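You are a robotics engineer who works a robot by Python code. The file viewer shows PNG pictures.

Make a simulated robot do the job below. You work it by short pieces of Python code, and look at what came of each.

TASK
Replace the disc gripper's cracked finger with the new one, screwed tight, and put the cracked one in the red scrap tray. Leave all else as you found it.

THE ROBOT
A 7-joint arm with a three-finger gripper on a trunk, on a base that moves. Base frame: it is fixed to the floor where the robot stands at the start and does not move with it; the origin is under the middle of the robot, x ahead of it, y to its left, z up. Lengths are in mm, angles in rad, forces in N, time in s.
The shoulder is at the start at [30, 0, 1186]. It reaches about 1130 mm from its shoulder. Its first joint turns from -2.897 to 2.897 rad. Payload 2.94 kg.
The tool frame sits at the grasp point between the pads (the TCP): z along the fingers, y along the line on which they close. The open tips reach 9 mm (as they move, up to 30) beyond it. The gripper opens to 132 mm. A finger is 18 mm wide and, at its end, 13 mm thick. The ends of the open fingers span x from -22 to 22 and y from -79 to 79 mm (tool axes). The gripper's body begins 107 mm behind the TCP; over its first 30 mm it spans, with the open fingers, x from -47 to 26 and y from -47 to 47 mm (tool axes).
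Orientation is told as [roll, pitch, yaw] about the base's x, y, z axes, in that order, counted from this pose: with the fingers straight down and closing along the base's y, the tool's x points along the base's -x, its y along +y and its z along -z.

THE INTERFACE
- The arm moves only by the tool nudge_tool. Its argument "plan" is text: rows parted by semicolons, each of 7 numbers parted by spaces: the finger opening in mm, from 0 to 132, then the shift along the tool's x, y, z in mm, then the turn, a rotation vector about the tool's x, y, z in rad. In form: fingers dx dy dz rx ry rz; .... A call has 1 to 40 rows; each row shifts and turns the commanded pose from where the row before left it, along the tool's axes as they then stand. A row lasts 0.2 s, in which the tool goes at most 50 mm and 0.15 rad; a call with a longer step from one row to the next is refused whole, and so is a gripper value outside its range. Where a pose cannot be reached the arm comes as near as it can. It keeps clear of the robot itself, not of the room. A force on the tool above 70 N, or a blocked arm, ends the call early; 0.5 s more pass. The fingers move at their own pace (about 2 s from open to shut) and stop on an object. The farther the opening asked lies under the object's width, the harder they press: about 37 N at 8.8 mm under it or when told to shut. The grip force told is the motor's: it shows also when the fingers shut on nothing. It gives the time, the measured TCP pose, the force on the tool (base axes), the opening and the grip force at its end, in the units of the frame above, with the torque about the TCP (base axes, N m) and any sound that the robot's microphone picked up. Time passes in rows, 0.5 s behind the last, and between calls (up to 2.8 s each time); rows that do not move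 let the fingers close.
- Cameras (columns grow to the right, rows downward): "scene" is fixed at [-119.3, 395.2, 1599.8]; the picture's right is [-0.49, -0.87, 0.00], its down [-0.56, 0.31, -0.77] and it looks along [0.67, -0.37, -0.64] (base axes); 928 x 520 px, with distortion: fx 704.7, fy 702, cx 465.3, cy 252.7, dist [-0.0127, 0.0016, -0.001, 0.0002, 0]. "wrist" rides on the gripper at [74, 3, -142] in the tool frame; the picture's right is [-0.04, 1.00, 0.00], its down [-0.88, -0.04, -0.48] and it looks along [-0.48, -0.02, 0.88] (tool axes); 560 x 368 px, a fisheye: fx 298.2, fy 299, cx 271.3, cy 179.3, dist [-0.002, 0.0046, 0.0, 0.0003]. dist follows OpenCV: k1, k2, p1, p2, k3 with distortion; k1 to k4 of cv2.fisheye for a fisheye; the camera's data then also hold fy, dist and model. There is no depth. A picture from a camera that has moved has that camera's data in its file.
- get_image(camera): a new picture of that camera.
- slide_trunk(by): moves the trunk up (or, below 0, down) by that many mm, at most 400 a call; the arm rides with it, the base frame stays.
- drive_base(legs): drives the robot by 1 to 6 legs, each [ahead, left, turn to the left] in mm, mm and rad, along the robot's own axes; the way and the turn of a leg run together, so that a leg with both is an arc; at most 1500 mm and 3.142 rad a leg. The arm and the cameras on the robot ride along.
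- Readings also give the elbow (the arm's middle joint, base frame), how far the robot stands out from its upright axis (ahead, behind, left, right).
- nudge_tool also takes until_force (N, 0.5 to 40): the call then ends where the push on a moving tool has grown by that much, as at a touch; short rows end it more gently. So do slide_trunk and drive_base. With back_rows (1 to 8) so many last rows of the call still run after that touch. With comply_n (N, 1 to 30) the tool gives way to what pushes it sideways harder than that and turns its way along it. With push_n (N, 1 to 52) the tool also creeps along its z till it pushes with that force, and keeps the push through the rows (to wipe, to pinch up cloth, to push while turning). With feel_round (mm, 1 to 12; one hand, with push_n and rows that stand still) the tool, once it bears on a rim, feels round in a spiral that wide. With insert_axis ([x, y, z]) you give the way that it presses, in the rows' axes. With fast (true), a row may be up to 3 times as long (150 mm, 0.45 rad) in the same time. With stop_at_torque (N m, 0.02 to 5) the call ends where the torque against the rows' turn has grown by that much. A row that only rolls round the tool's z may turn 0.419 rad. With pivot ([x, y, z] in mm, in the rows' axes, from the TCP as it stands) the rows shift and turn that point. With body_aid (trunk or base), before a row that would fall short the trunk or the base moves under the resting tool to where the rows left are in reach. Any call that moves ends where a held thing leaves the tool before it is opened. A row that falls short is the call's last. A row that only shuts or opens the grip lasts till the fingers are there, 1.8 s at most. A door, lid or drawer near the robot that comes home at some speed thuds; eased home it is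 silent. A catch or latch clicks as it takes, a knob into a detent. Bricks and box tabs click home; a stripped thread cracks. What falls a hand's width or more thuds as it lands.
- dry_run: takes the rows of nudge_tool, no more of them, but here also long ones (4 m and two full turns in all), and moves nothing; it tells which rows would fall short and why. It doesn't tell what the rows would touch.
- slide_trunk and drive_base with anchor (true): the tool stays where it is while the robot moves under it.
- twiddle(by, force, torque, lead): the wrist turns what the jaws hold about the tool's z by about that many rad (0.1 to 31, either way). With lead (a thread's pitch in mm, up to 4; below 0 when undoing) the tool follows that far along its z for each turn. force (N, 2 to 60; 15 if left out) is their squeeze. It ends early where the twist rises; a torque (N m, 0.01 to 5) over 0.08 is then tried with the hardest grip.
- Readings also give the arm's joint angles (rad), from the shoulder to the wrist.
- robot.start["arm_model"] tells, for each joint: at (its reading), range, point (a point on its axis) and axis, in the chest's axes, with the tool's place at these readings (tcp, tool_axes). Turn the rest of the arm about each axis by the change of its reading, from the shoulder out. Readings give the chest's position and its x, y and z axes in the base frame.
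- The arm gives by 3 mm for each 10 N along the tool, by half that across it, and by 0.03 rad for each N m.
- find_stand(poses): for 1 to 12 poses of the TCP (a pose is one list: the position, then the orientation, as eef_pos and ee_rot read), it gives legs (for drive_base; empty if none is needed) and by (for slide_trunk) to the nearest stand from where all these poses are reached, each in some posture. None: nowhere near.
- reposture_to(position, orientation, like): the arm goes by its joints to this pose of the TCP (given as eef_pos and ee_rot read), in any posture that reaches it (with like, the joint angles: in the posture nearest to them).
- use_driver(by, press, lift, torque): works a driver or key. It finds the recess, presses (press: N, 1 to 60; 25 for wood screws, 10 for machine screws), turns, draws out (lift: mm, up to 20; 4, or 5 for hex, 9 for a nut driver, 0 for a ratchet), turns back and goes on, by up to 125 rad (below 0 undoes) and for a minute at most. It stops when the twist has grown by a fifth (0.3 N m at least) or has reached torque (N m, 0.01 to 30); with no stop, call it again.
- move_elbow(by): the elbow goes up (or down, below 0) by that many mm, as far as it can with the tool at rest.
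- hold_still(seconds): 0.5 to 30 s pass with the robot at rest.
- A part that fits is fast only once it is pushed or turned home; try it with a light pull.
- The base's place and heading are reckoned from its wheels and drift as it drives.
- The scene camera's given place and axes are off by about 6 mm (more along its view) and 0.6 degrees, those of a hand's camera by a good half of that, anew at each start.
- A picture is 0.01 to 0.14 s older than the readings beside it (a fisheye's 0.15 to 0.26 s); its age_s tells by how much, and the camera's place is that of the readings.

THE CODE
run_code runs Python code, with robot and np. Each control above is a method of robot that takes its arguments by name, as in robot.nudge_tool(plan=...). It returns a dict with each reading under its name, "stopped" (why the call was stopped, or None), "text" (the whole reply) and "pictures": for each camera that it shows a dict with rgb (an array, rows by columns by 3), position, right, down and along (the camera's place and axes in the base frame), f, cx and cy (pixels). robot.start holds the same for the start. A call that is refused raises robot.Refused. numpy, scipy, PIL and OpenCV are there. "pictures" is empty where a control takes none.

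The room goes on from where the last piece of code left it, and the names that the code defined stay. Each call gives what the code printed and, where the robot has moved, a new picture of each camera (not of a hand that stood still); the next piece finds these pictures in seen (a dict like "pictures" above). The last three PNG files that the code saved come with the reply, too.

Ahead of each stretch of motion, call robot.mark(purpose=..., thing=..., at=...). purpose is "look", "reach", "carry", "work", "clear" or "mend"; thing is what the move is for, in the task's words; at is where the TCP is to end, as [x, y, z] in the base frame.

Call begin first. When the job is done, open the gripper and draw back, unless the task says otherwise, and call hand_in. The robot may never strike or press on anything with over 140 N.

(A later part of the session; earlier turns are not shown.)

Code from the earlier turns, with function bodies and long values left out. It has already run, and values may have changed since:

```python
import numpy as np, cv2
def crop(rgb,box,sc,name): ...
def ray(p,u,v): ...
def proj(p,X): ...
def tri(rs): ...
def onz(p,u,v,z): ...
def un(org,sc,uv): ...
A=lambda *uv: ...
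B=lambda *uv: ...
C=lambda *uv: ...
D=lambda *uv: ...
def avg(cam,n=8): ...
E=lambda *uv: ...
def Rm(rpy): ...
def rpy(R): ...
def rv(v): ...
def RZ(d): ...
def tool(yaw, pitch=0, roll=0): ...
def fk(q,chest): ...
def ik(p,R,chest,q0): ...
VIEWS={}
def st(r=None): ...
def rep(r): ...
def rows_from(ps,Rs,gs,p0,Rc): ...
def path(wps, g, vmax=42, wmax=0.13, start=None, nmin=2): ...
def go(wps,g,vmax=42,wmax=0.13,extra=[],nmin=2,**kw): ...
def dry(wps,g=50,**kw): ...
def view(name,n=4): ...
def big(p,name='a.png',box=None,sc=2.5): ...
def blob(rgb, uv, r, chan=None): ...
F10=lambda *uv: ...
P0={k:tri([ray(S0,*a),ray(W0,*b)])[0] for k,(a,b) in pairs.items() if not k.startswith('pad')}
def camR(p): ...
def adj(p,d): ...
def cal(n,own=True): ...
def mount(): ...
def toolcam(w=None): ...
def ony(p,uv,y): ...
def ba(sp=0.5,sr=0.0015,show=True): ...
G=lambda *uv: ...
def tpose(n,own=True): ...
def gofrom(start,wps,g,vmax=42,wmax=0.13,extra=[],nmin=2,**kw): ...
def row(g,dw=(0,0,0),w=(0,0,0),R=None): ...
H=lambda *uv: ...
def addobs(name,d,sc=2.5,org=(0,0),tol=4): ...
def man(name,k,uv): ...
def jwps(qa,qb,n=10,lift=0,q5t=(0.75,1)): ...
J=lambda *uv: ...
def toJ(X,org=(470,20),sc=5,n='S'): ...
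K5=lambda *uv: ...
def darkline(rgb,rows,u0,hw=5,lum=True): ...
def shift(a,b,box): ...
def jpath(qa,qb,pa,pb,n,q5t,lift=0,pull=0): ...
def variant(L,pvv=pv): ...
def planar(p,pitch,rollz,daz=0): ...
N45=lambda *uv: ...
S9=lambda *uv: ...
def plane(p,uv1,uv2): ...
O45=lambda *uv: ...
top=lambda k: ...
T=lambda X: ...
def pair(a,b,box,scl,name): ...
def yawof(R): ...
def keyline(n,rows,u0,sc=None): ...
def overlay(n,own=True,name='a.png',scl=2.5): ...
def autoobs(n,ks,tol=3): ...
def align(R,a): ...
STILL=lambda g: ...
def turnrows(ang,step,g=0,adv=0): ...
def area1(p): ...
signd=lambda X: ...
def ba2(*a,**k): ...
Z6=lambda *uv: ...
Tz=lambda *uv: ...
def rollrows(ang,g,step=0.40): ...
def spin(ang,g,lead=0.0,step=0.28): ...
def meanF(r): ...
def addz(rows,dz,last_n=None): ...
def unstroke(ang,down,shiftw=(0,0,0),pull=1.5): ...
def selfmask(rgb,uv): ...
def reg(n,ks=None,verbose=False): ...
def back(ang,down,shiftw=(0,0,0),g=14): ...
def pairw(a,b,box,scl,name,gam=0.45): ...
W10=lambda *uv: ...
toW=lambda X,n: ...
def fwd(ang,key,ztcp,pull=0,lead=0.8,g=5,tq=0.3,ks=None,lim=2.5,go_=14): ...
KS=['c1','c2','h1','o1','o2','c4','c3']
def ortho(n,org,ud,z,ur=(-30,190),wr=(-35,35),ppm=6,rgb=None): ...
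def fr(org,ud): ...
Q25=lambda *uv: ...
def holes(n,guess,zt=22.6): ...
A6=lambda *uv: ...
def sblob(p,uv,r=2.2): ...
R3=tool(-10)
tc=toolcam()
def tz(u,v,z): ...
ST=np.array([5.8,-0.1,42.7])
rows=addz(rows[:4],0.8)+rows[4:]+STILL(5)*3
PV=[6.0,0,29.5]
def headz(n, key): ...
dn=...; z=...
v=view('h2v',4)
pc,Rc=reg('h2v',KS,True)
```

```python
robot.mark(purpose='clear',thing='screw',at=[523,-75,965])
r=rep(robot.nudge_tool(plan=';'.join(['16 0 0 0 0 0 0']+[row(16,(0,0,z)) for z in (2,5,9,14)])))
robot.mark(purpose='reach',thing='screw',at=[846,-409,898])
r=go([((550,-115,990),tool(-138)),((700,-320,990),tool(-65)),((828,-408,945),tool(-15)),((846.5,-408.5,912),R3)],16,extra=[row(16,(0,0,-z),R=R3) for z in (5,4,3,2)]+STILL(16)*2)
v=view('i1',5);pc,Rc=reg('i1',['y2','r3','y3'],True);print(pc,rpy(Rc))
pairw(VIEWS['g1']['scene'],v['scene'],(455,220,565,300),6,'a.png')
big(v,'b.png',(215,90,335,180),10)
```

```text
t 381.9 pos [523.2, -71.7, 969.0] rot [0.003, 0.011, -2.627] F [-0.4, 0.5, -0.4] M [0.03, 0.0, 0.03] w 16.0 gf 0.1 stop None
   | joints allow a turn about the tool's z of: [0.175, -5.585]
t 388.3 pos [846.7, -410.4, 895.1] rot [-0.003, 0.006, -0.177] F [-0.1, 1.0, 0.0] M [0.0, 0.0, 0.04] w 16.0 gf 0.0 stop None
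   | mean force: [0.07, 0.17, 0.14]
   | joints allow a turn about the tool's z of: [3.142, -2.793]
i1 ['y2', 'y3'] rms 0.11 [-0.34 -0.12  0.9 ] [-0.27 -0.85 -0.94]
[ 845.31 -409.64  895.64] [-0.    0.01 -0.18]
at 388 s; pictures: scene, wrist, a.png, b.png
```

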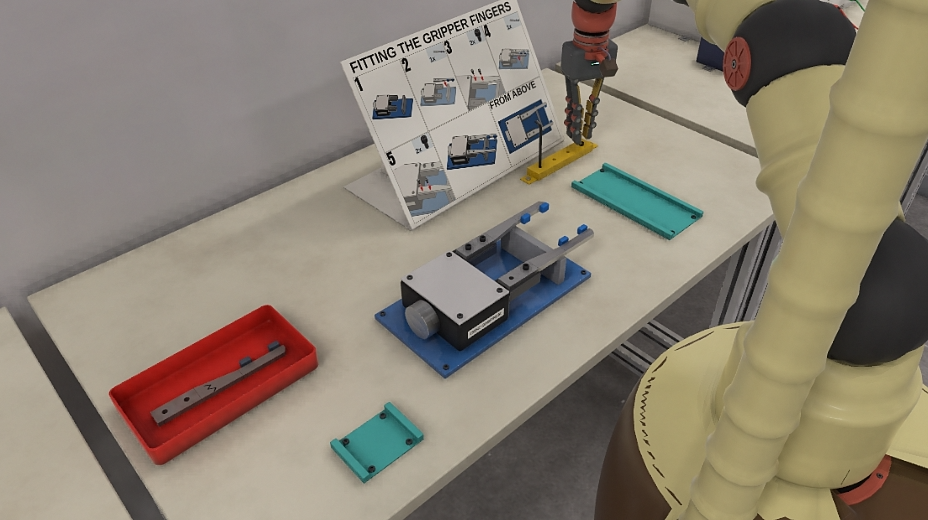

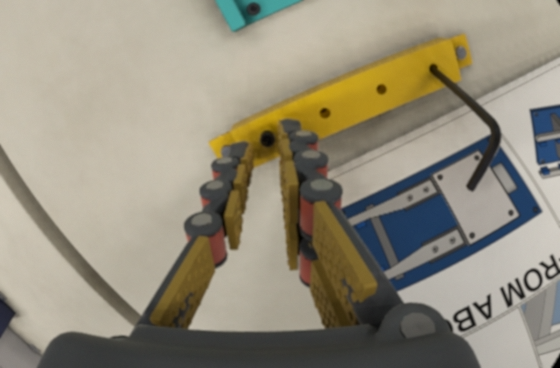

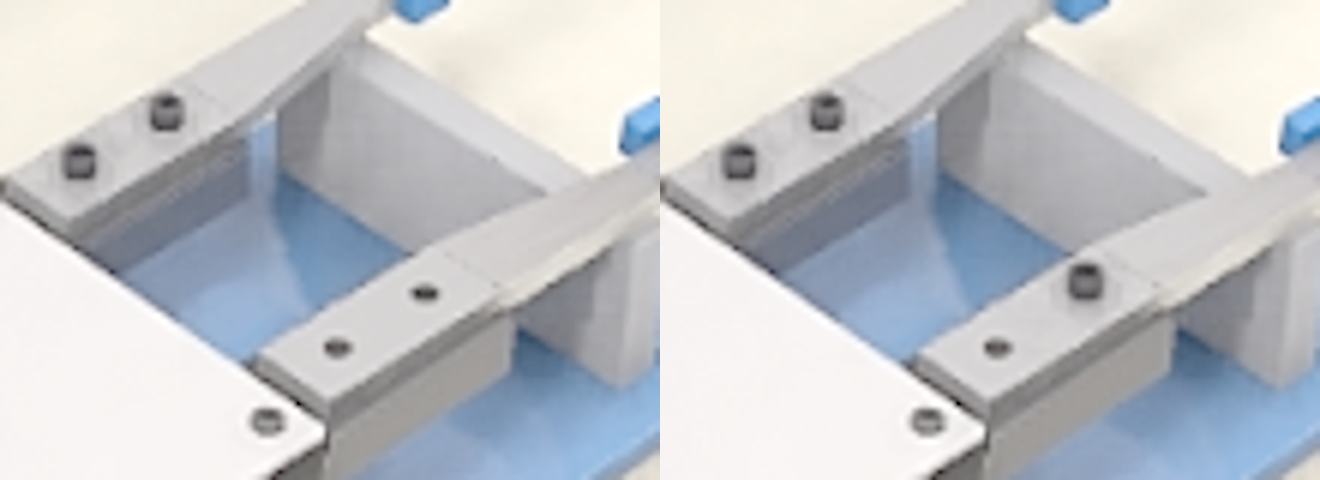

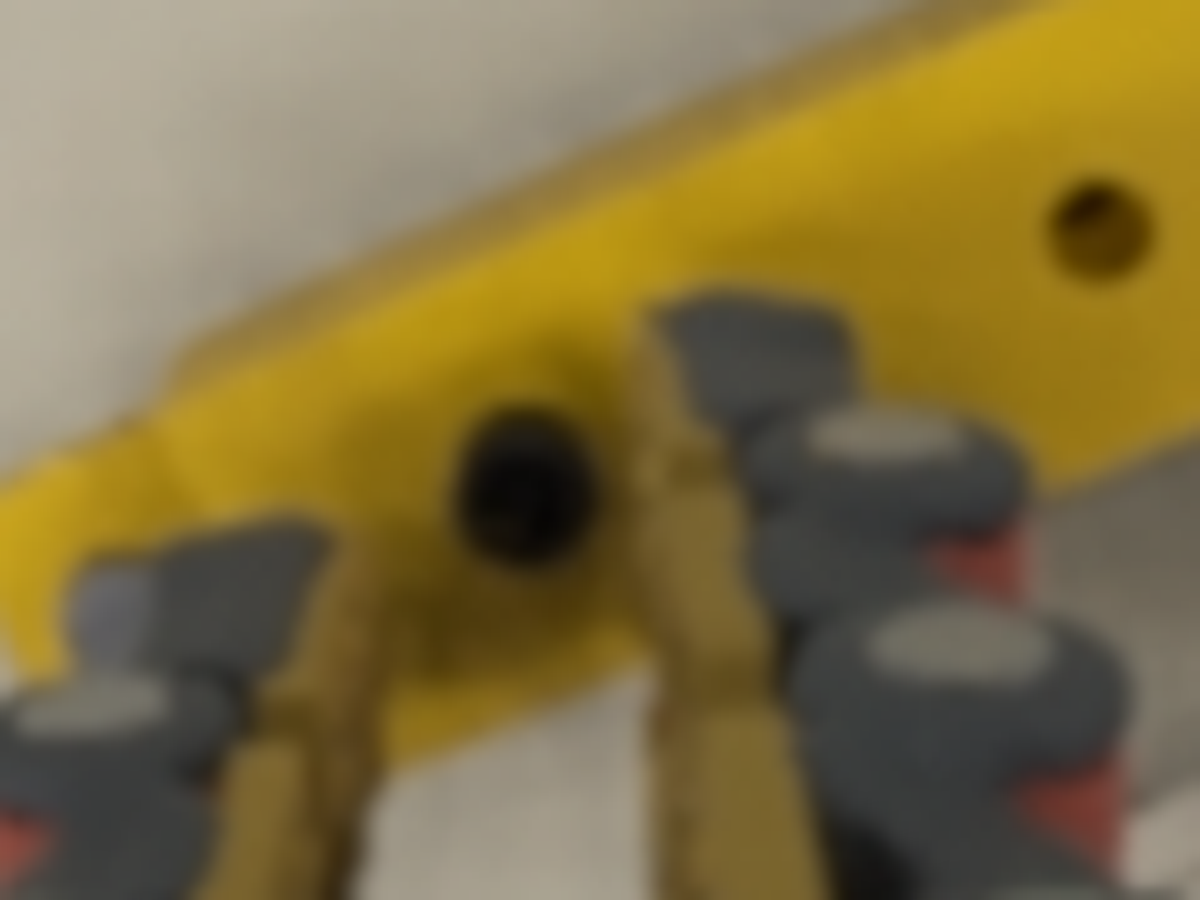

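```python
b=blob(v['rgb'],np.array([267.3,138.5]),7);Xs=onz(cal('i1'),*b,858.0);print(b,Xs,Rc.T@(Xs-pc))
Xs2=np.r_[(Xs[:2]*2+P0['y4'][:2])/3,856.4]
d=Xs2-(pc+Rc@np.array([6.0,-0.2,29.5]));print(d)
robot.mark(purpose='reach',thing='screw',at=list((st()[0]+d).round(1)))
rows=[row(16,(d[0]*.6,d[1]*.6,-1.5)),row(16,(d[0]*.4,d[1]*.4,-2.5))]+[row(16,(0,0,(d[2]+4)*w)) for w in (.35,.3,.2,.15)]+STILL(16)*2
r=rep(robot.nudge_tool(plan=';'.join(rows),until_force=4))
v=view('i2',5);pc,Rc=reg('i2',['y2','r3','y3'],True);print(pc,rpy(Rc))
pairw(VIEWS['g2'],v,(235,110,300,180),10,'a.png',0.7)
```

```text
[267.53 139.24] [ 838.96 -407.28  858.  ] [ 6.48  1.32 37.67]
[-0.34  1.61 -9.77]
t 390.0 pos [843.9, -408.4, 887.6] rot [-0.003, 0.006, -0.177] F [0.2, -0.3, -1.1] M [-0.01, 0.0, 0.01] w 16.0 gf 0.0 stop None
   | mean force: [0.33, -0.31, -0.26]
   | joints allow a turn about the tool's z of: [3.142, -2.793]
i2 ['y2', 'y3'] rms 0.11 [ 1.62 -0.04  0.58] [-0.12  0.9   0.85]
[ 844.39 -406.66  886.83] [-0.    0.01 -0.18]
at 390 s; pictures: scene, wrist, a.png
```

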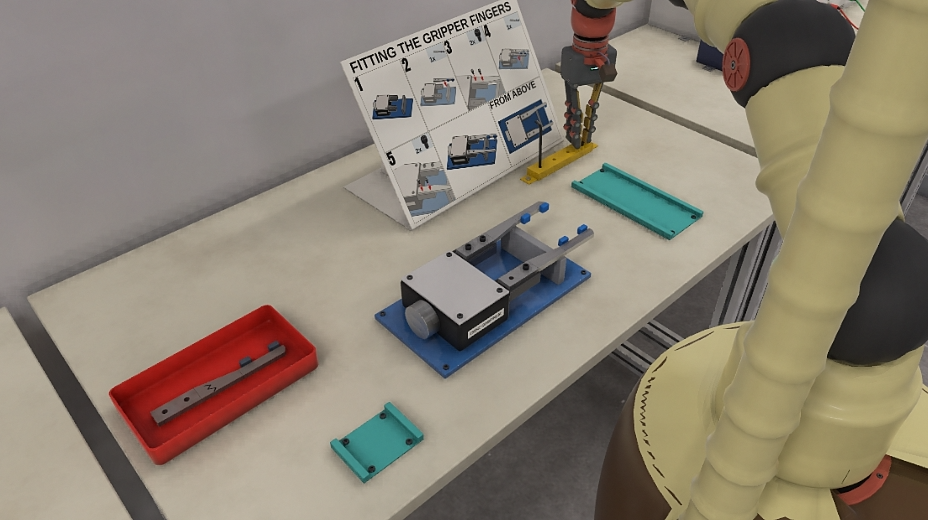

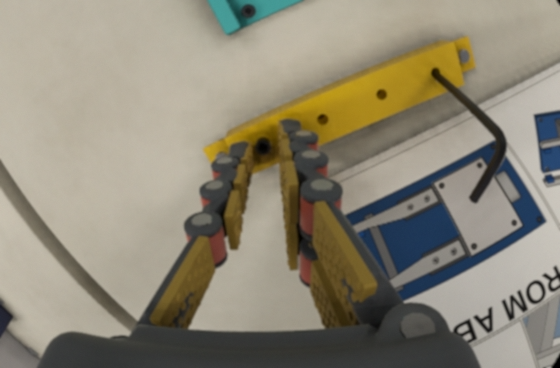

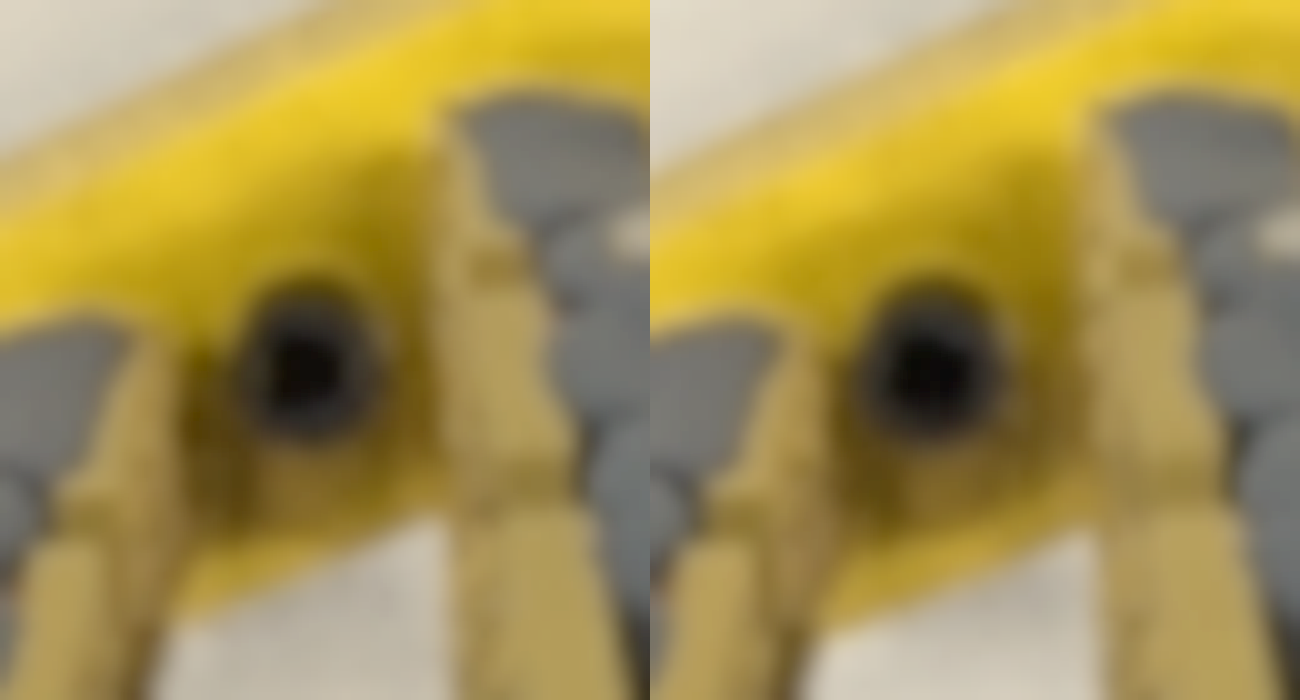

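```python
r=rep(robot.nudge_tool(plan=';'.join(['16 0 -0.4 0.25 0 0 0']*3+STILL(5)*3)))
v=view('i3',4)
robot.mark(purpose='carry',thing='screw',at=[844,-409,912])
r=rep(robot.nudge_tool(plan=';'.join([row(5,(0,0,z)) for z in (1,2,3,4,5,6,5)]+STILL(5))))
v2=view('i4',4)
pairw(v,v2,(235,110,300,180),10,'a.png',0.7)
g=v2['rgb'].astype(float).mean(2)
print(np.arange(256,276))
for y in range(130,158): print(y,g[y,256:276].astype(int))
```

```text
t 391.9 pos [844.7, -409.5, 887.2] rot [-0.001, 0.006, -0.177] F [0.2, -0.9, 0.5] M [-0.01, 0.01, 0.0] w 8.7 gf 14.0 stop None
   | mean force: [-0.18, -0.04, 0.34]
   | joints allow a turn about the tool's z of: [3.142, -2.793]
t 393.6 pos [843.1, -409.7, 910.9] rot [-0.001, 0.006, -0.177] F [-0.6, 0.0, 0.2] M [-0.03, 0.02, 0.03] w 8.6 gf 14.0 stop None
   | joints allow a turn about the tool's z of: [3.142, -2.793]
[256 257 258 259 260 261 262 263 264 265 266 267 268 269 270 271 272 273 274 275]
130 [126 124 122 123 123 122 115 103  89  81  78  80  89 103 112 107 101 100  99  96]
131 [125 123 122 122 122 115 100  80  60  47  43  47  60  82 100 104 102 102 101  96]
132 [123 122 121 121 118 107  84  59  39  28  26  31  43  66  85  96 100 101 101  96]
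133 [122 120 120 120 115  99  71  46  31  28  29  33  40  56  75  88  96 100 101  98]
134 [120 118 120 119 112  94  66  42  35  36  38  38  41  53  69  85  95 100 100  99]
135 [119 118 119 118 110  93  67  50  47  48  48  48  46  53  67  84  94  98  97  96]
136 [117 118 118 114 105  88  69  59  56  57  57  55  53  56  68  82  92  95  93  91]
137 [116 117 115 107  93  79  67  59  57  55  54  55  56  59  69  81  90  93  89  87]
138 [116 114 107  94  79  65  56  51  47  44  44  47  50  57  66  79  88  90  88  86]
139 [116 110  96  79  61  49  42  37  33  31  31  33  39  46  59  74  84  90  90  89]
140 [114 102  83  61  43  33  27  23  20  18  19  21  24  33  48  66  81  88  92  92]
141 [105  92  69  44  28  20  17  13  12  11  11  15  16  23  37  55  73  85  92  95]
142 [88 76 53 30 15 11  8  6  5  5  6  8 11 15 27 45 63 79 91 96]
143 [70 57 37 20 10  6  3  1  2  2  3  3  6 10 20 35 53 74 90 96]
144 [61 44 27 14  9  4  2  1  0  1  1  2  3  7 15 28 47 71 90 97]
145 [58 41 25 15  9  4  2  1  1  1  2  1  2  5 12 25 45 70 90 97]
146 [58 42 27 17  9  5  3  2  1  1  2  2  3  5 12 25 47 71 91 98]
147 [58 44 30 19 10  6  5  3  1  2  2  4  5  8 13 29 53 77 92 97]
148 [58 44 34 21 10  6  4  4  3  3  5  5  7 11 20 39 62 84 94 96]
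149 [55 46 41 32 20 12  7  4  4  4  4  5 10 19 35 56 76 90 95 96]
150 [54 52 55 53 43 30 19 13 11 10 10 14 22 38 59 78 90 95 97 95]
151 [ 54  56  68  76  74  60  44  32  27  26  29  38  50  69  87 100 101  97  95  94]
152 [ 54  57  76  94  99  89  75  61  55  56  61  72  87 104 117 119 110  97  92  94]
153 [ 52  54  75 100 111 108 100  92  89  92  97 108 120 132 138 133 114  96  91  93]
154 [ 49  50  71 100 114 114 112 113 116 121 124 132 139 144 146 137 117  97  91  92]
155 [ 45  47  70  98 112 114 115 122 128 135 138 142 145 146 144 137 119 101  92  94]
156 [ 42  47  69  98 114 116 117 125 133 138 143 144 144 143 141 136 122 104  96  93]
157 [ 44  46  68  98 116 121 125 130 138 144 145 145 144 142 140 135 123 108  97  92]
at 394 s; pictures: scene, wrist, a.png
```

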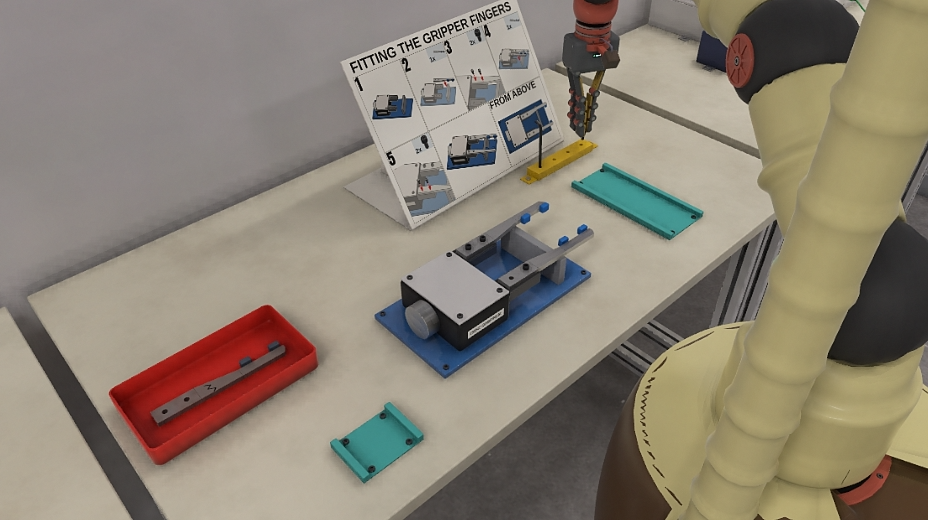

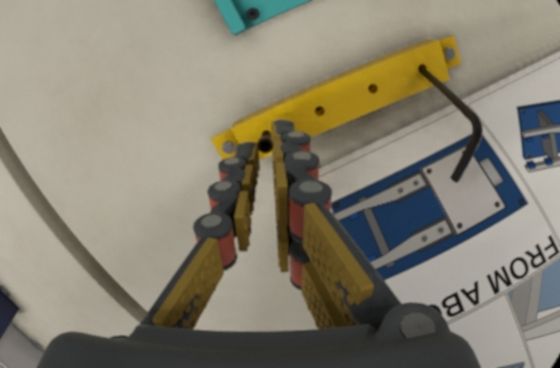

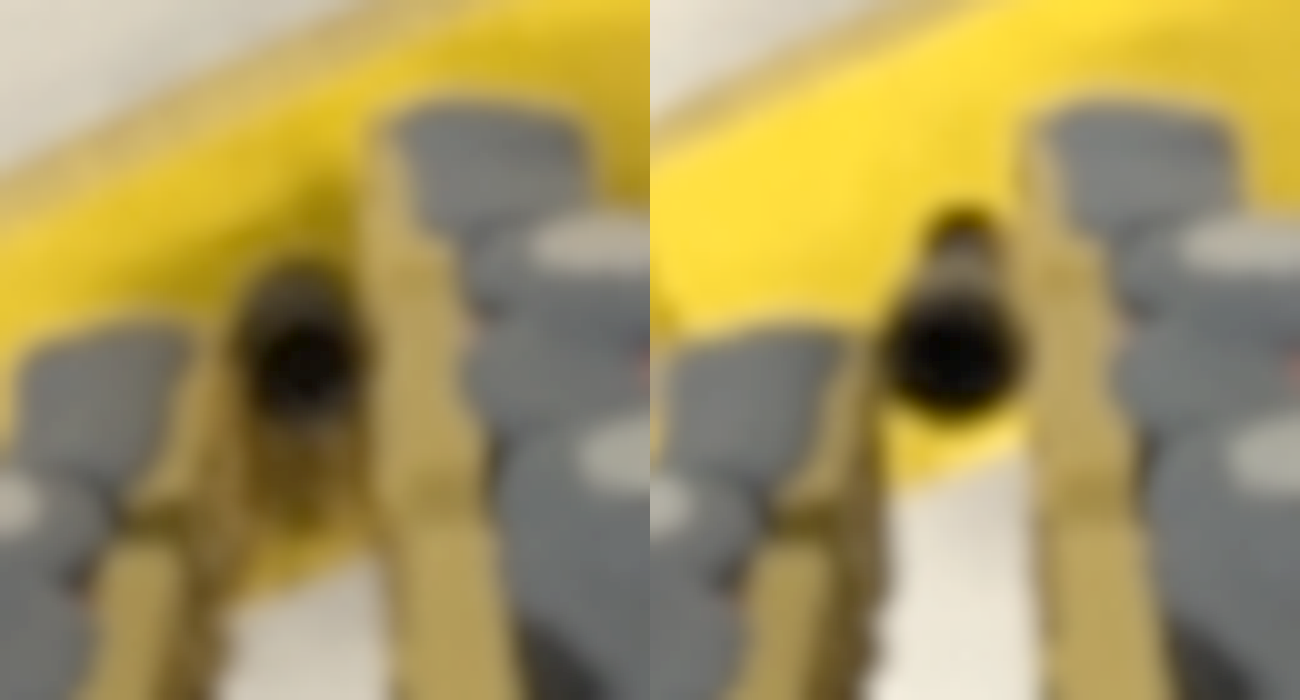

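```python
print(tz(265,152.1,26.0),tz(265.5,132.2,43))
ST=np.array([6.9,-0.1,43.0])
Rt=tool(170);pt=np.r_[P0['s1'][:2],909.2]-Rt@ST;pt+=np.array([1.8,-0.5,0]);print(pt)
wps=[((826,-408,950),tool(2)),((700,-310,985),tool(70)),((548,-85,985),tool(150)),(pt+(0,0,13),Rt)]
rows=path(wps,5,42,0.13)+[row(5,(0,0,-z),R=Rt) for z in (5,4,2.5,1.5)]+STILL(5)*2
t=robot.dry_run(plan=';'.join(rows))['text'];print(len(rows),t)
if t.startswith('every row'):
    robot.mark(purpose='carry',thing='screw',at=list(pt.round(1)))
    r=rep(robot.nudge_tool(plan=';'.join(rows)))
    v=view('i5',6);pc,Rc=reg('i5',KS,True);print(pc,rpy(Rc),'tip',pc+Rc@ST,'target',P0['s1'])
    print('hole px',proj(cal('i5'),np.r_[P0['s1'][:2],907]),'tip px',proj(tc,ST))
    pairw(VIEWS['i4'],v,(235,110,300,180),10,'a.png',0.6)
```

```text
[ 2.65 -0.22 26.  ] [ 9.4   0.06 43.  ]
[515.89 -40.96 952.2 ]
33 every row is in reach
t 401.1 pos [517.5, -40.9, 953.1] rot [-0.001, -0.001, 2.969] F [-0.1, 0.3, -0.5] M [0.03, -0.01, -0.01] w 8.6 gf 13.5 stop None
   | mean force: [0.03, -0.14, -0.08]
   | joints allow a turn about the tool's z of: [5.76, -0.175]
i5 ['c2', 'c4', 'c3'] rms 0.06 [-1.02 -0.11  0.03] [ 1.44 -1.08 -1.36]
[515.44 -40.73 954.  ] [ 0.   -0.    2.97] tip [522.23 -41.87 910.99] target [520.9  -41.56 909.6 ]
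hole px [[265.55 135.66]] tip px [[265.45 135.81]]
at 401 s; pictures: scene, wrist, a.png
```

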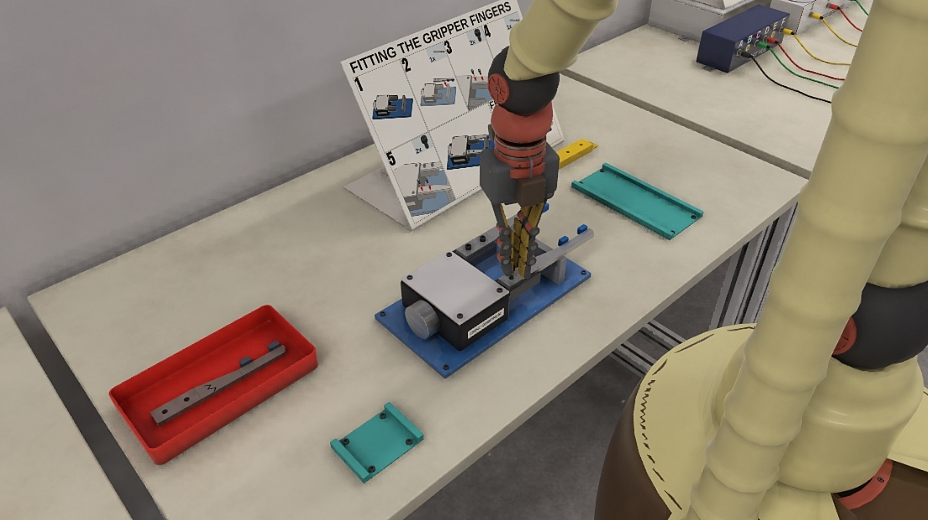

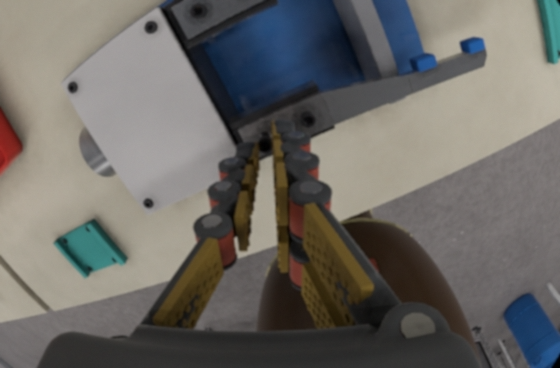

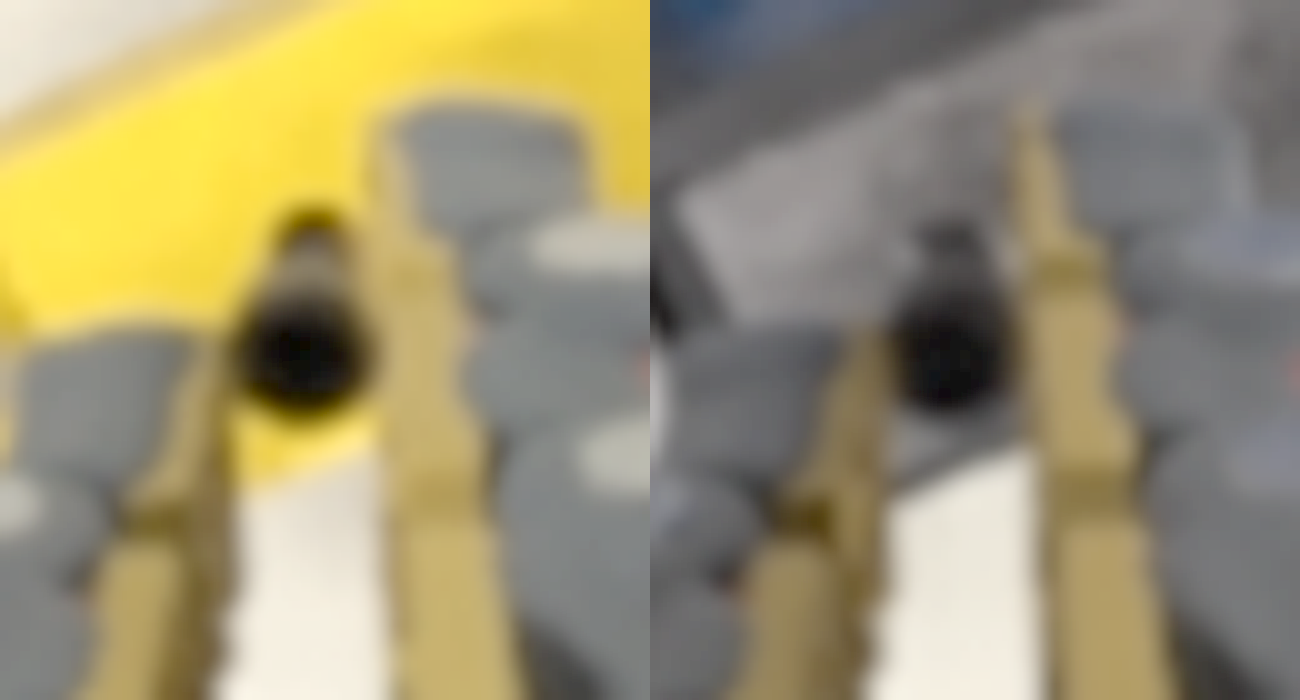

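```python
T1=np.array([521.0,-41.4])
d=np.r_[(T1-(pc+Rc@ST)[:2])*0.8,-2.6];print(d)
robot.mark(purpose='carry',thing='screw',at=[516,-41,942])
r=rep(robot.nudge_tool(plan=';'.join([row(5,d/4)]*4+STILL(5)*2)))
v=view('i6',6);pc,Rc=reg('i6',KS,True);print(pc,rpy(Rc),'tip',pc+Rc@ST,'target',T1)
pairw(VIEWS['i5'],v,(235,110,300,180),10,'a.png',0.6)
```

```text
[-0.98  0.38 -2.6 ]
t 402.4 pos [517.3, -40.3, 951.7] rot [-0.001, -0.001, 2.969] F [-0.3, 0.2, -0.4] M [-0.01, -0.01, 0.02] w 8.6 gf 13.9 stop None
   | mean force: [0.08, -0.47, -0.37]
   | joints allow a turn about the tool's z of: [5.76, -0.175]
i6 ['c2', 'c4', 'c3'] rms 0.08 [ 0.48 -0.6  -0.99] [ 3.26  0.64 -1.99]
[515.61 -40.28 951.66] [0.   0.   2.97] tip [522.46 -41.42 908.66] target [521.  -41.4]
at 402 s; pictures: scene, wrist, a.png
```

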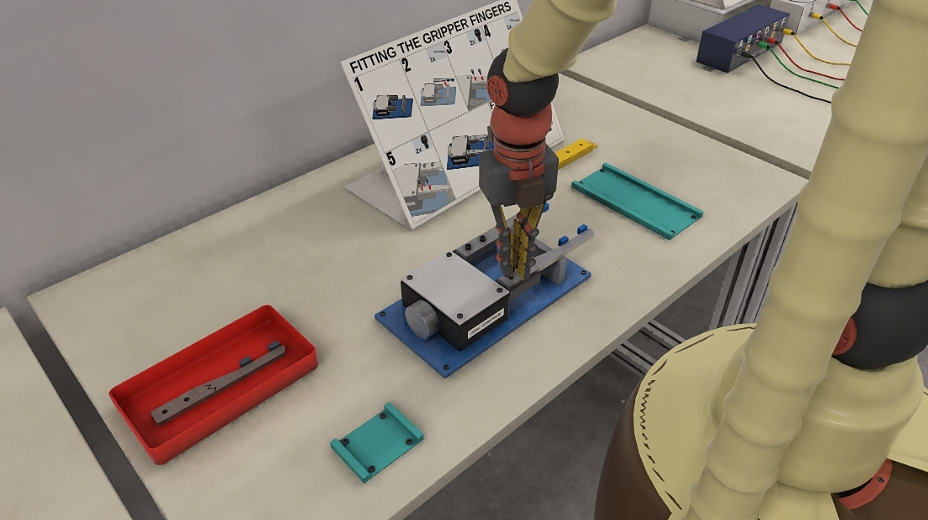

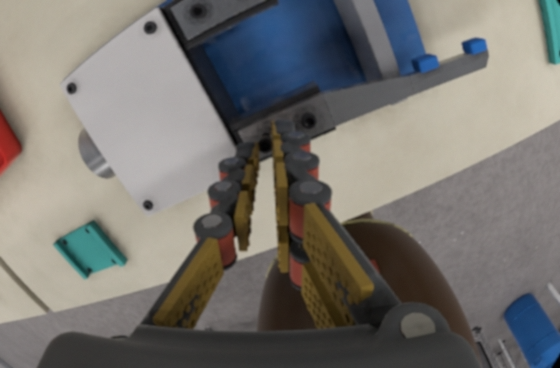

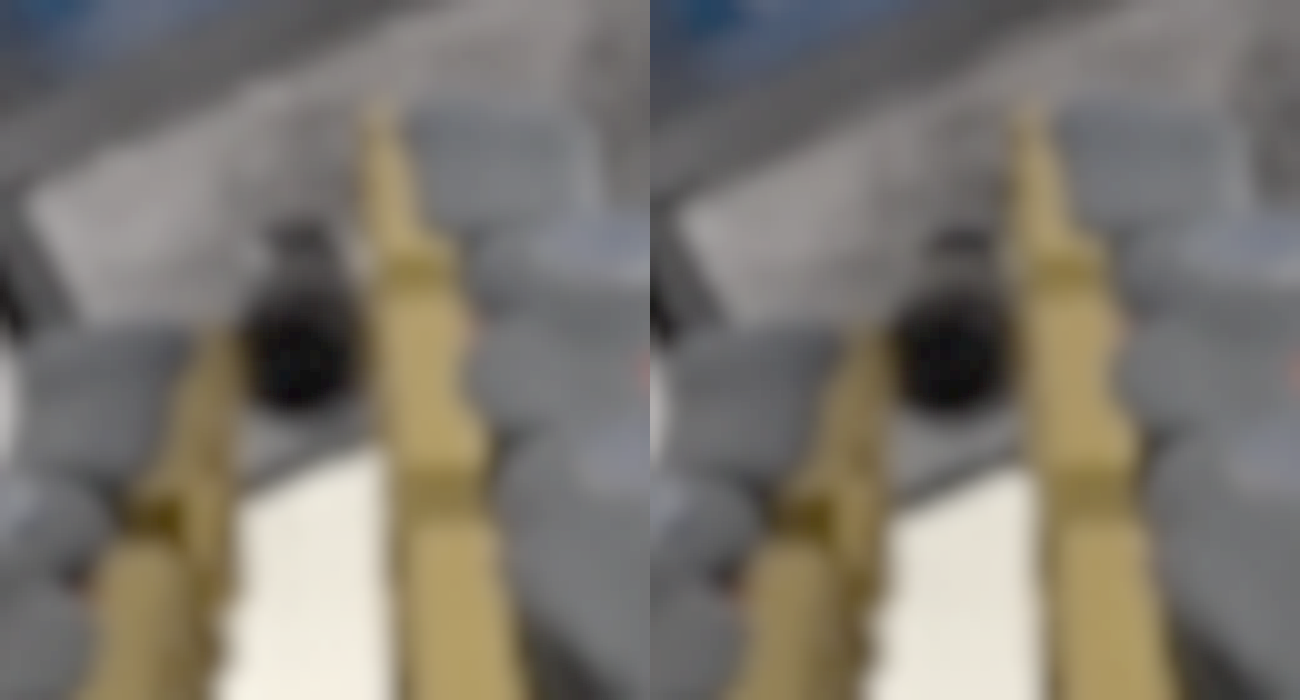

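```python
d=np.array([-1.3,0,-0.5])
r=rep(robot.nudge_tool(plan=';'.join([row(5,d/3)]*3+STILL(5)*2)))
v=view('i7',6);pc,Rc=reg('i7',KS,True);print(pc,rpy(Rc),'tip',pc+Rc@ST,'target',T1)
pairw(VIEWS['i6'],v,(235,110,300,180),10,'a.png',0.6)
```

```text
t 403.5 pos [515.9, -40.4, 949.7] rot [-0.001, -0.001, 2.969] F [-0.3, -0.3, 0.9] M [0.02, 0.0, -0.04] w 8.6 gf 14.0 stop None
   | mean force: [-0.03, -0.24, -0.42]
   | joints allow a turn about the tool's z of: [5.76, -0.175]
i7 ['c2', 'c4', 'c3'] rms 0.09 [ 0.64 -0.26 -0.31] [ 2.08  0.69 -1.71]
[514.19 -40.14 950.3 ] [ 0.   -0.    2.97] tip [520.99 -41.3  907.3 ] target [521.  -41.4]
at 404 s; pictures: scene, wrist, a.png
```

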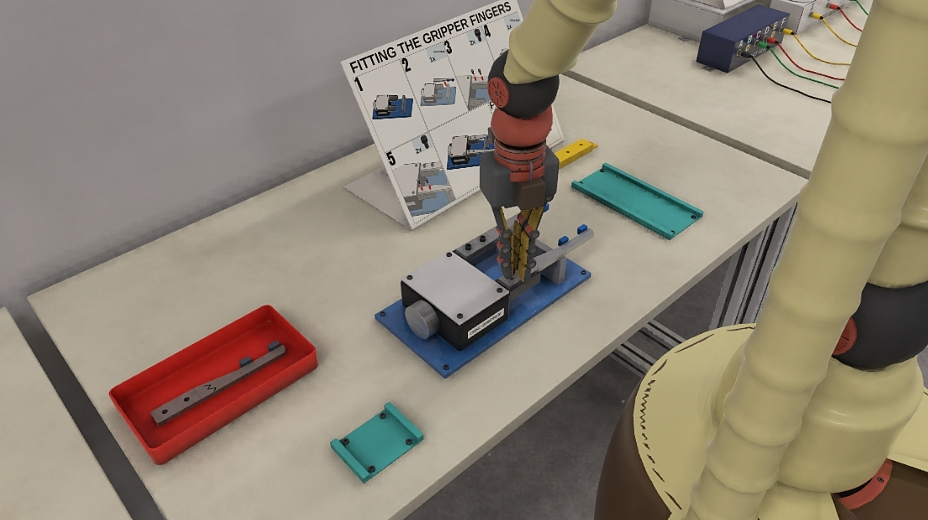

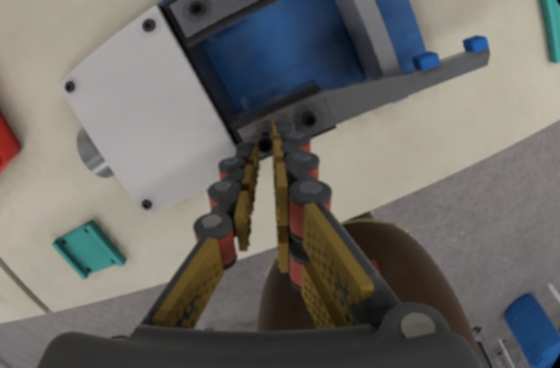

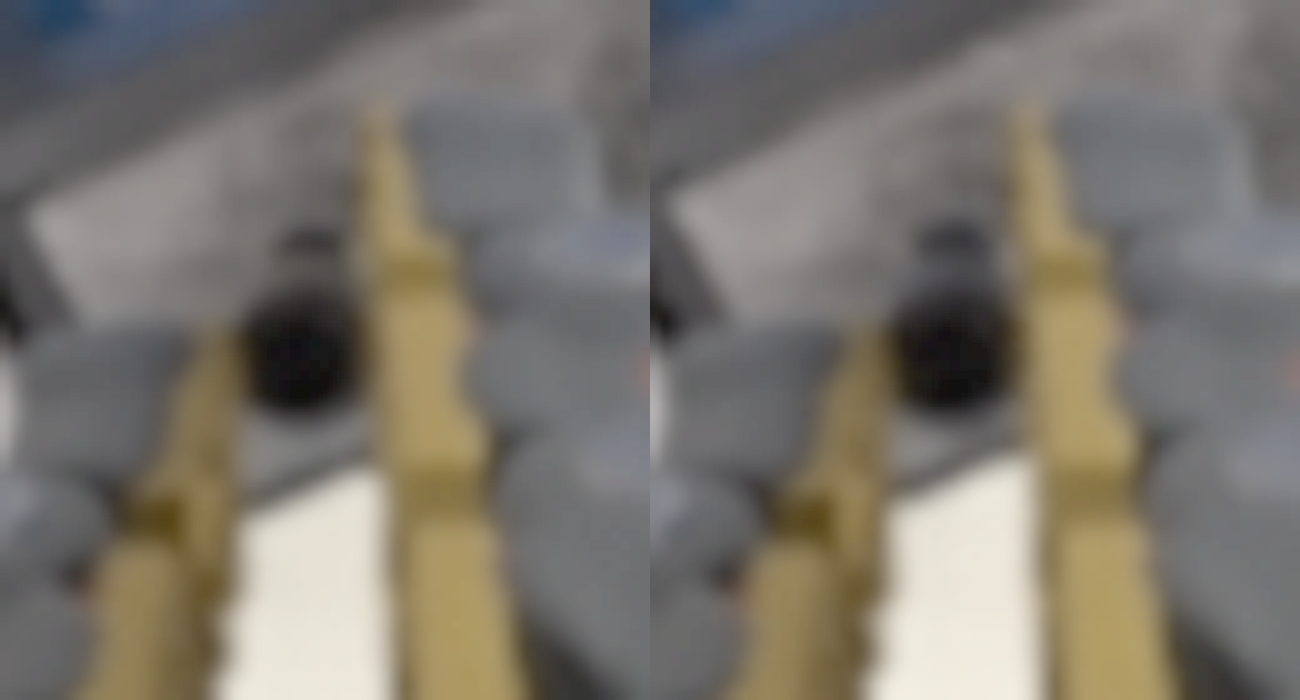

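```python
r=rep(robot.nudge_tool(plan=';'.join([row(5,(0,0,-0.6))]*3+[row(5,(0,0,-1.0))]*8+STILL(5)*2),until_force=3))
v=view('i8',6);pc,Rc=reg('i8',KS,True);print(pc,rpy(Rc),'tip',pc+Rc@ST,'target',T1)
pairw(VIEWS['i7'],v,(235,110,300,180),10,'a.png',0.6)
```

```text
t 405.7 pos [514.3, -43.1, 944.5] rot [-0.001, -0.001, 2.969] F [0.7, -0.1, 1.1] M [0.02, 0.01, -0.04] w 4.5 gf 0.0 stop stopped in row 8: the force on the tool changed by as much as was asked; the commanded pose now lies on the row's line, as far along as the tool got
   | joints allow a turn about the tool's z of: [5.76, -0.175]
   | stopped in row 8: the force on the tool changed by as much as was asked; the commanded pose now lies on the row's line, as far along as the tool got
i8 ['c2', 'c4', 'c3'] rms 0.10 [ 0.67  0.12 -0.44] [ 1.05  0.4  -2.35]
[513.6  -41.93 945.23] [ 0.   -0.    2.97] tip [520.39 -43.03 902.23] target [521.  -41.4]
at 406 s; pictures: scene, wrist, a.png
```

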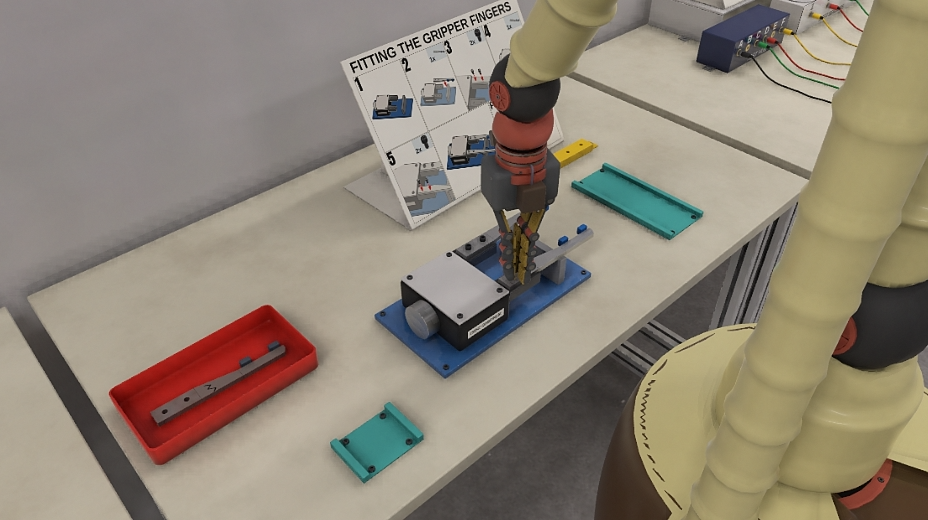

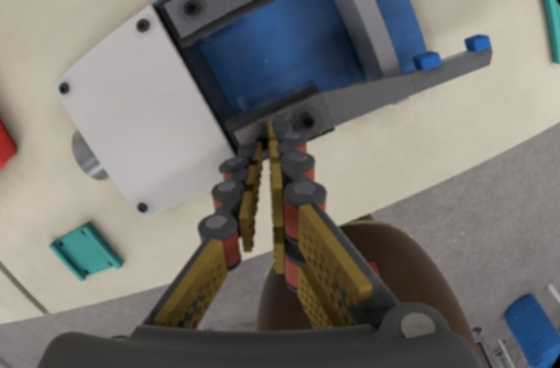

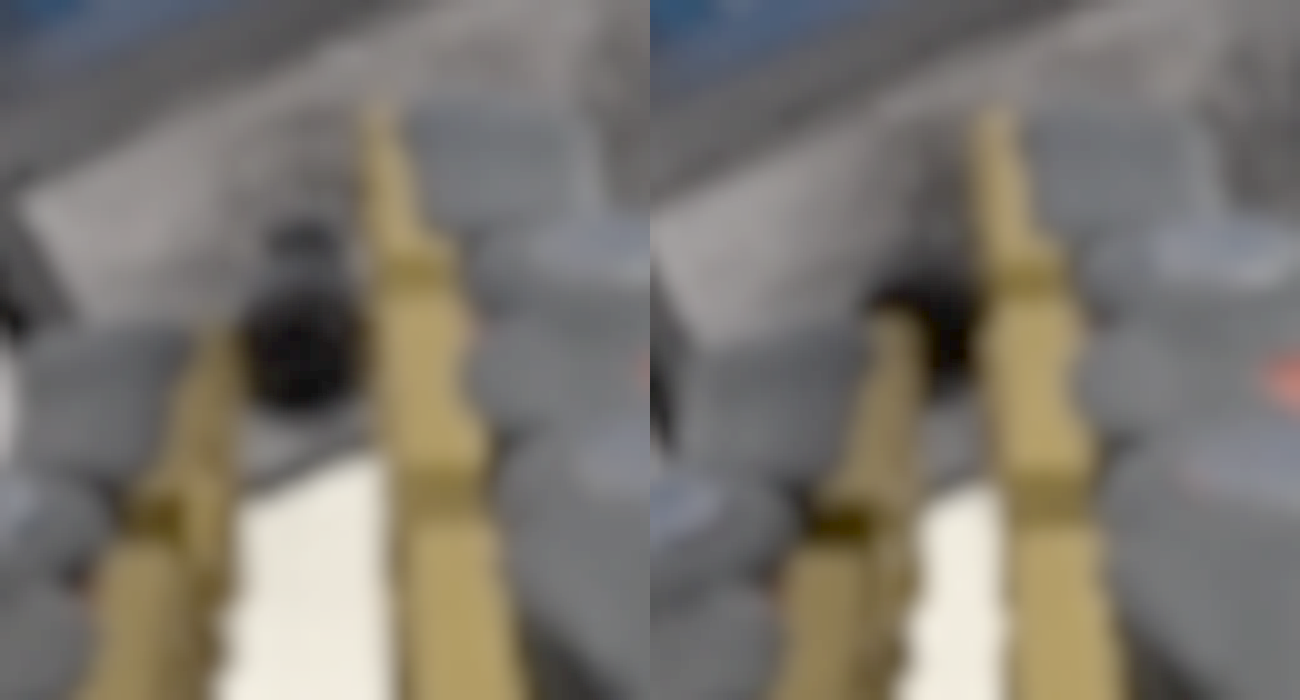

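```python
print(proj(cal('i8'),np.r_[P0['s1'][:2],915.8]))
robot.mark(purpose='mend',thing='screw',at=[515,-41,945])
r=rep(robot.nudge_tool(plan=';'.join([row(5,(0,0,0.8)),row(15,(0.3,0.6,0.2)),row(15,(0.3,0.6,0))]+STILL(15)*3)))
v=view('i9',6);pc,Rc=reg('i9',KS,True);print(pc,rpy(Rc))
print(proj(cal('i9'),np.array([np.r_[P0['s1'][:2],915.8],np.r_[P0['s1'][:2],907],np.r_[P0['s2'][:2],912.5]])))
pairw(VIEWS['i8'],v,(235,110,300,180),10,'a.png',0.6)
big(v['scene'],'b.png',(480,240,560,310),12)
```

```text
[[262.44 143.22]]
t 407.4 pos [515.9, -39.3, 945.0] rot [0.001, -0.001, 2.969] F [-0.1, 0.2, 0.1] M [0.02, 0.0, -0.02] w 15.0 gf 0.0 stop None
   | mean force: [-0.22, 0.28, 0.3]
   | joints allow a turn about the tool's z of: [5.76, -0.175]
i9 ['c2', 'c4', 'c3'] rms 0.05 [-0.58 -0.38  0.23] [ 2.06  0.23 -1.54]
[514.62 -39.73 945.62] [0.   0.   2.97]
[[266.23 143.84]
 [266.47 138.75]
 [310.62 122.21]]
at 407 s; pictures: scene, wrist, a.png, b.png
```

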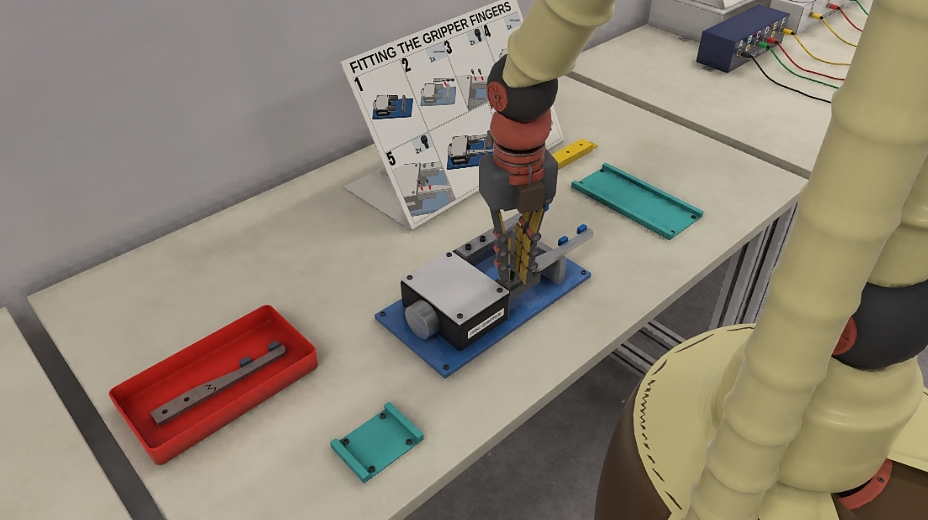

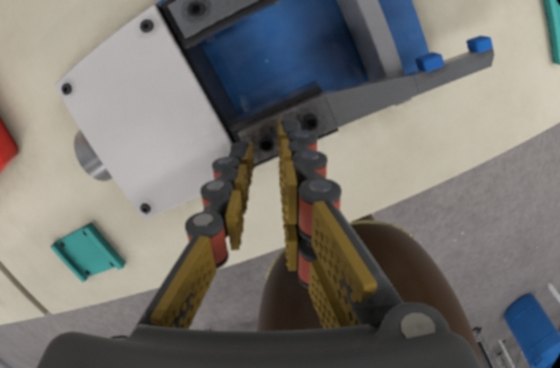

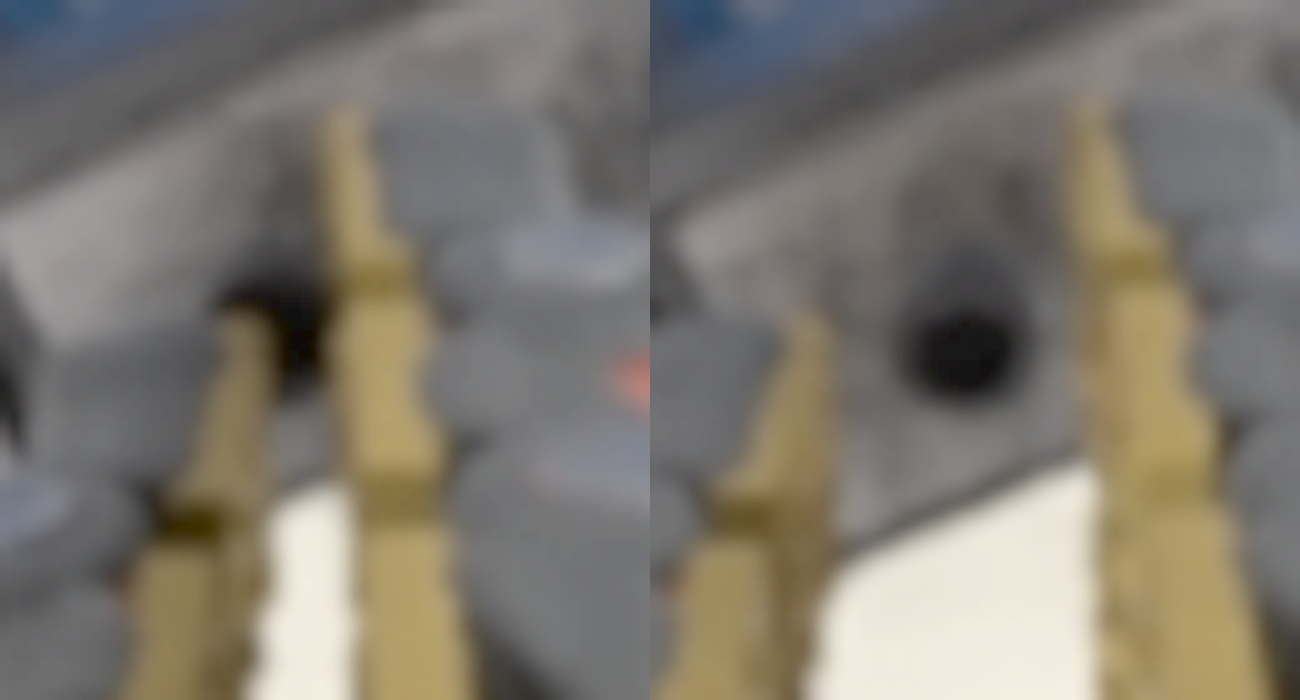

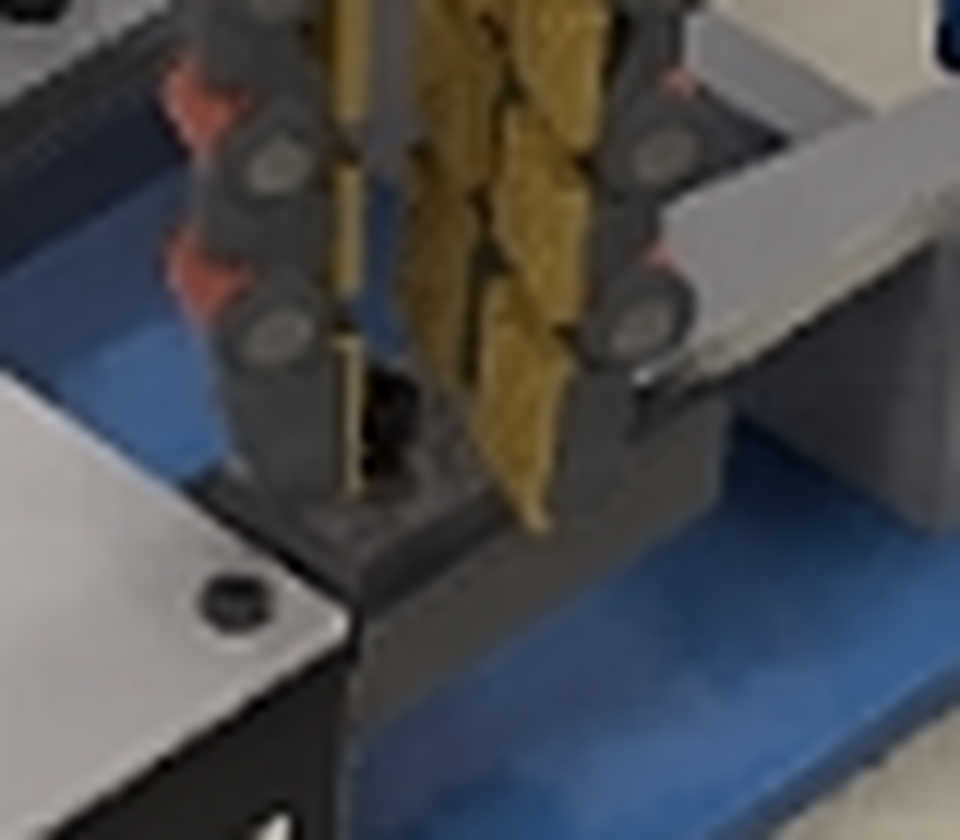

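```python
X=np.r_[P0['s1'][:2],941.6-29.5];d=Rc.T@(X-pc)-np.array([6.0,0,29.5]);print(d)
robot.mark(purpose='work',thing='screw',at=[516,-40,941])
r=rep(robot.nudge_tool(plan=';'.join(['15 %.3f %.3f %.3f 0 0 0'%tuple(d/3)]*3+STILL(15)*2),until_force=4))
v=view('tmp',3);pc,Rc=reg('tmp',KS,True);d=Rc.T@(X-pc)-np.array([6.0,0,29.5]);print(pc,d)
if np.abs(d).max()<1.6 and not r['stopped']:
    rows=spin(3.85,5,0.8,0.24);rows=['15 %.3f %.3f 0 0 0 0'%tuple(d[:2]*0.7)]+STILL(5)*2+addz(rows[:5],1.6)+rows[5:]+STILL(5)*3
    r=rep(robot.nudge_tool(plan=';'.join(rows),pivot=PV,fast=True,stop_at_torque=0.2))
    v=view('j1',4);pc,Rc=reg('j1',KS,True);print(pc,yawof(Rc))
    pairw(VIEWS['tmp'],v,(235,110,300,180),10,'a.png',0.6)
```

```text
[0.48 0.64 4.02]
t 408.6 pos [516.3, -40.4, 941.6] rot [0.001, -0.001, 2.969] F [-0.3, 0.2, 1.0] M [0.04, -0.01, -0.01] w 15.0 gf 0.1 stop None
   | mean force: [0.65, 0.02, -0.45]
   | joints allow a turn about the tool's z of: [5.76, -0.175]
tmp ['c2', 'c4', 'c3'] rms 0.07 [ 1.26 -0.18 -0.05] [ 1.62  1.81 -1.74]
[514.85 -40.   941.4 ] [ 0.19  0.42 -0.19]
t 414.3 pos [526.5, -47.4, 941.4] rot [0.0, -0.002, -0.883] F [2.1, 0.3, 2.3] M [-0.01, -0.05, -0.01] w 9.0 gf 13.1 stop None
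   | mean force: [2.14, 0.55, 1.67]
   | joints allow a turn about the tool's z of: [1.92, -4.014]
j1 ['c1', 'o1', 'o2', 'c4', 'c3'] rms 0.07 [-1.73 -0.46 -0.77] [ 0.68 -1.81  2.51]
[524.74 -46.11 941.  ] -50.739035084560236
at 414 s; pictures: scene, wrist, a.png
```

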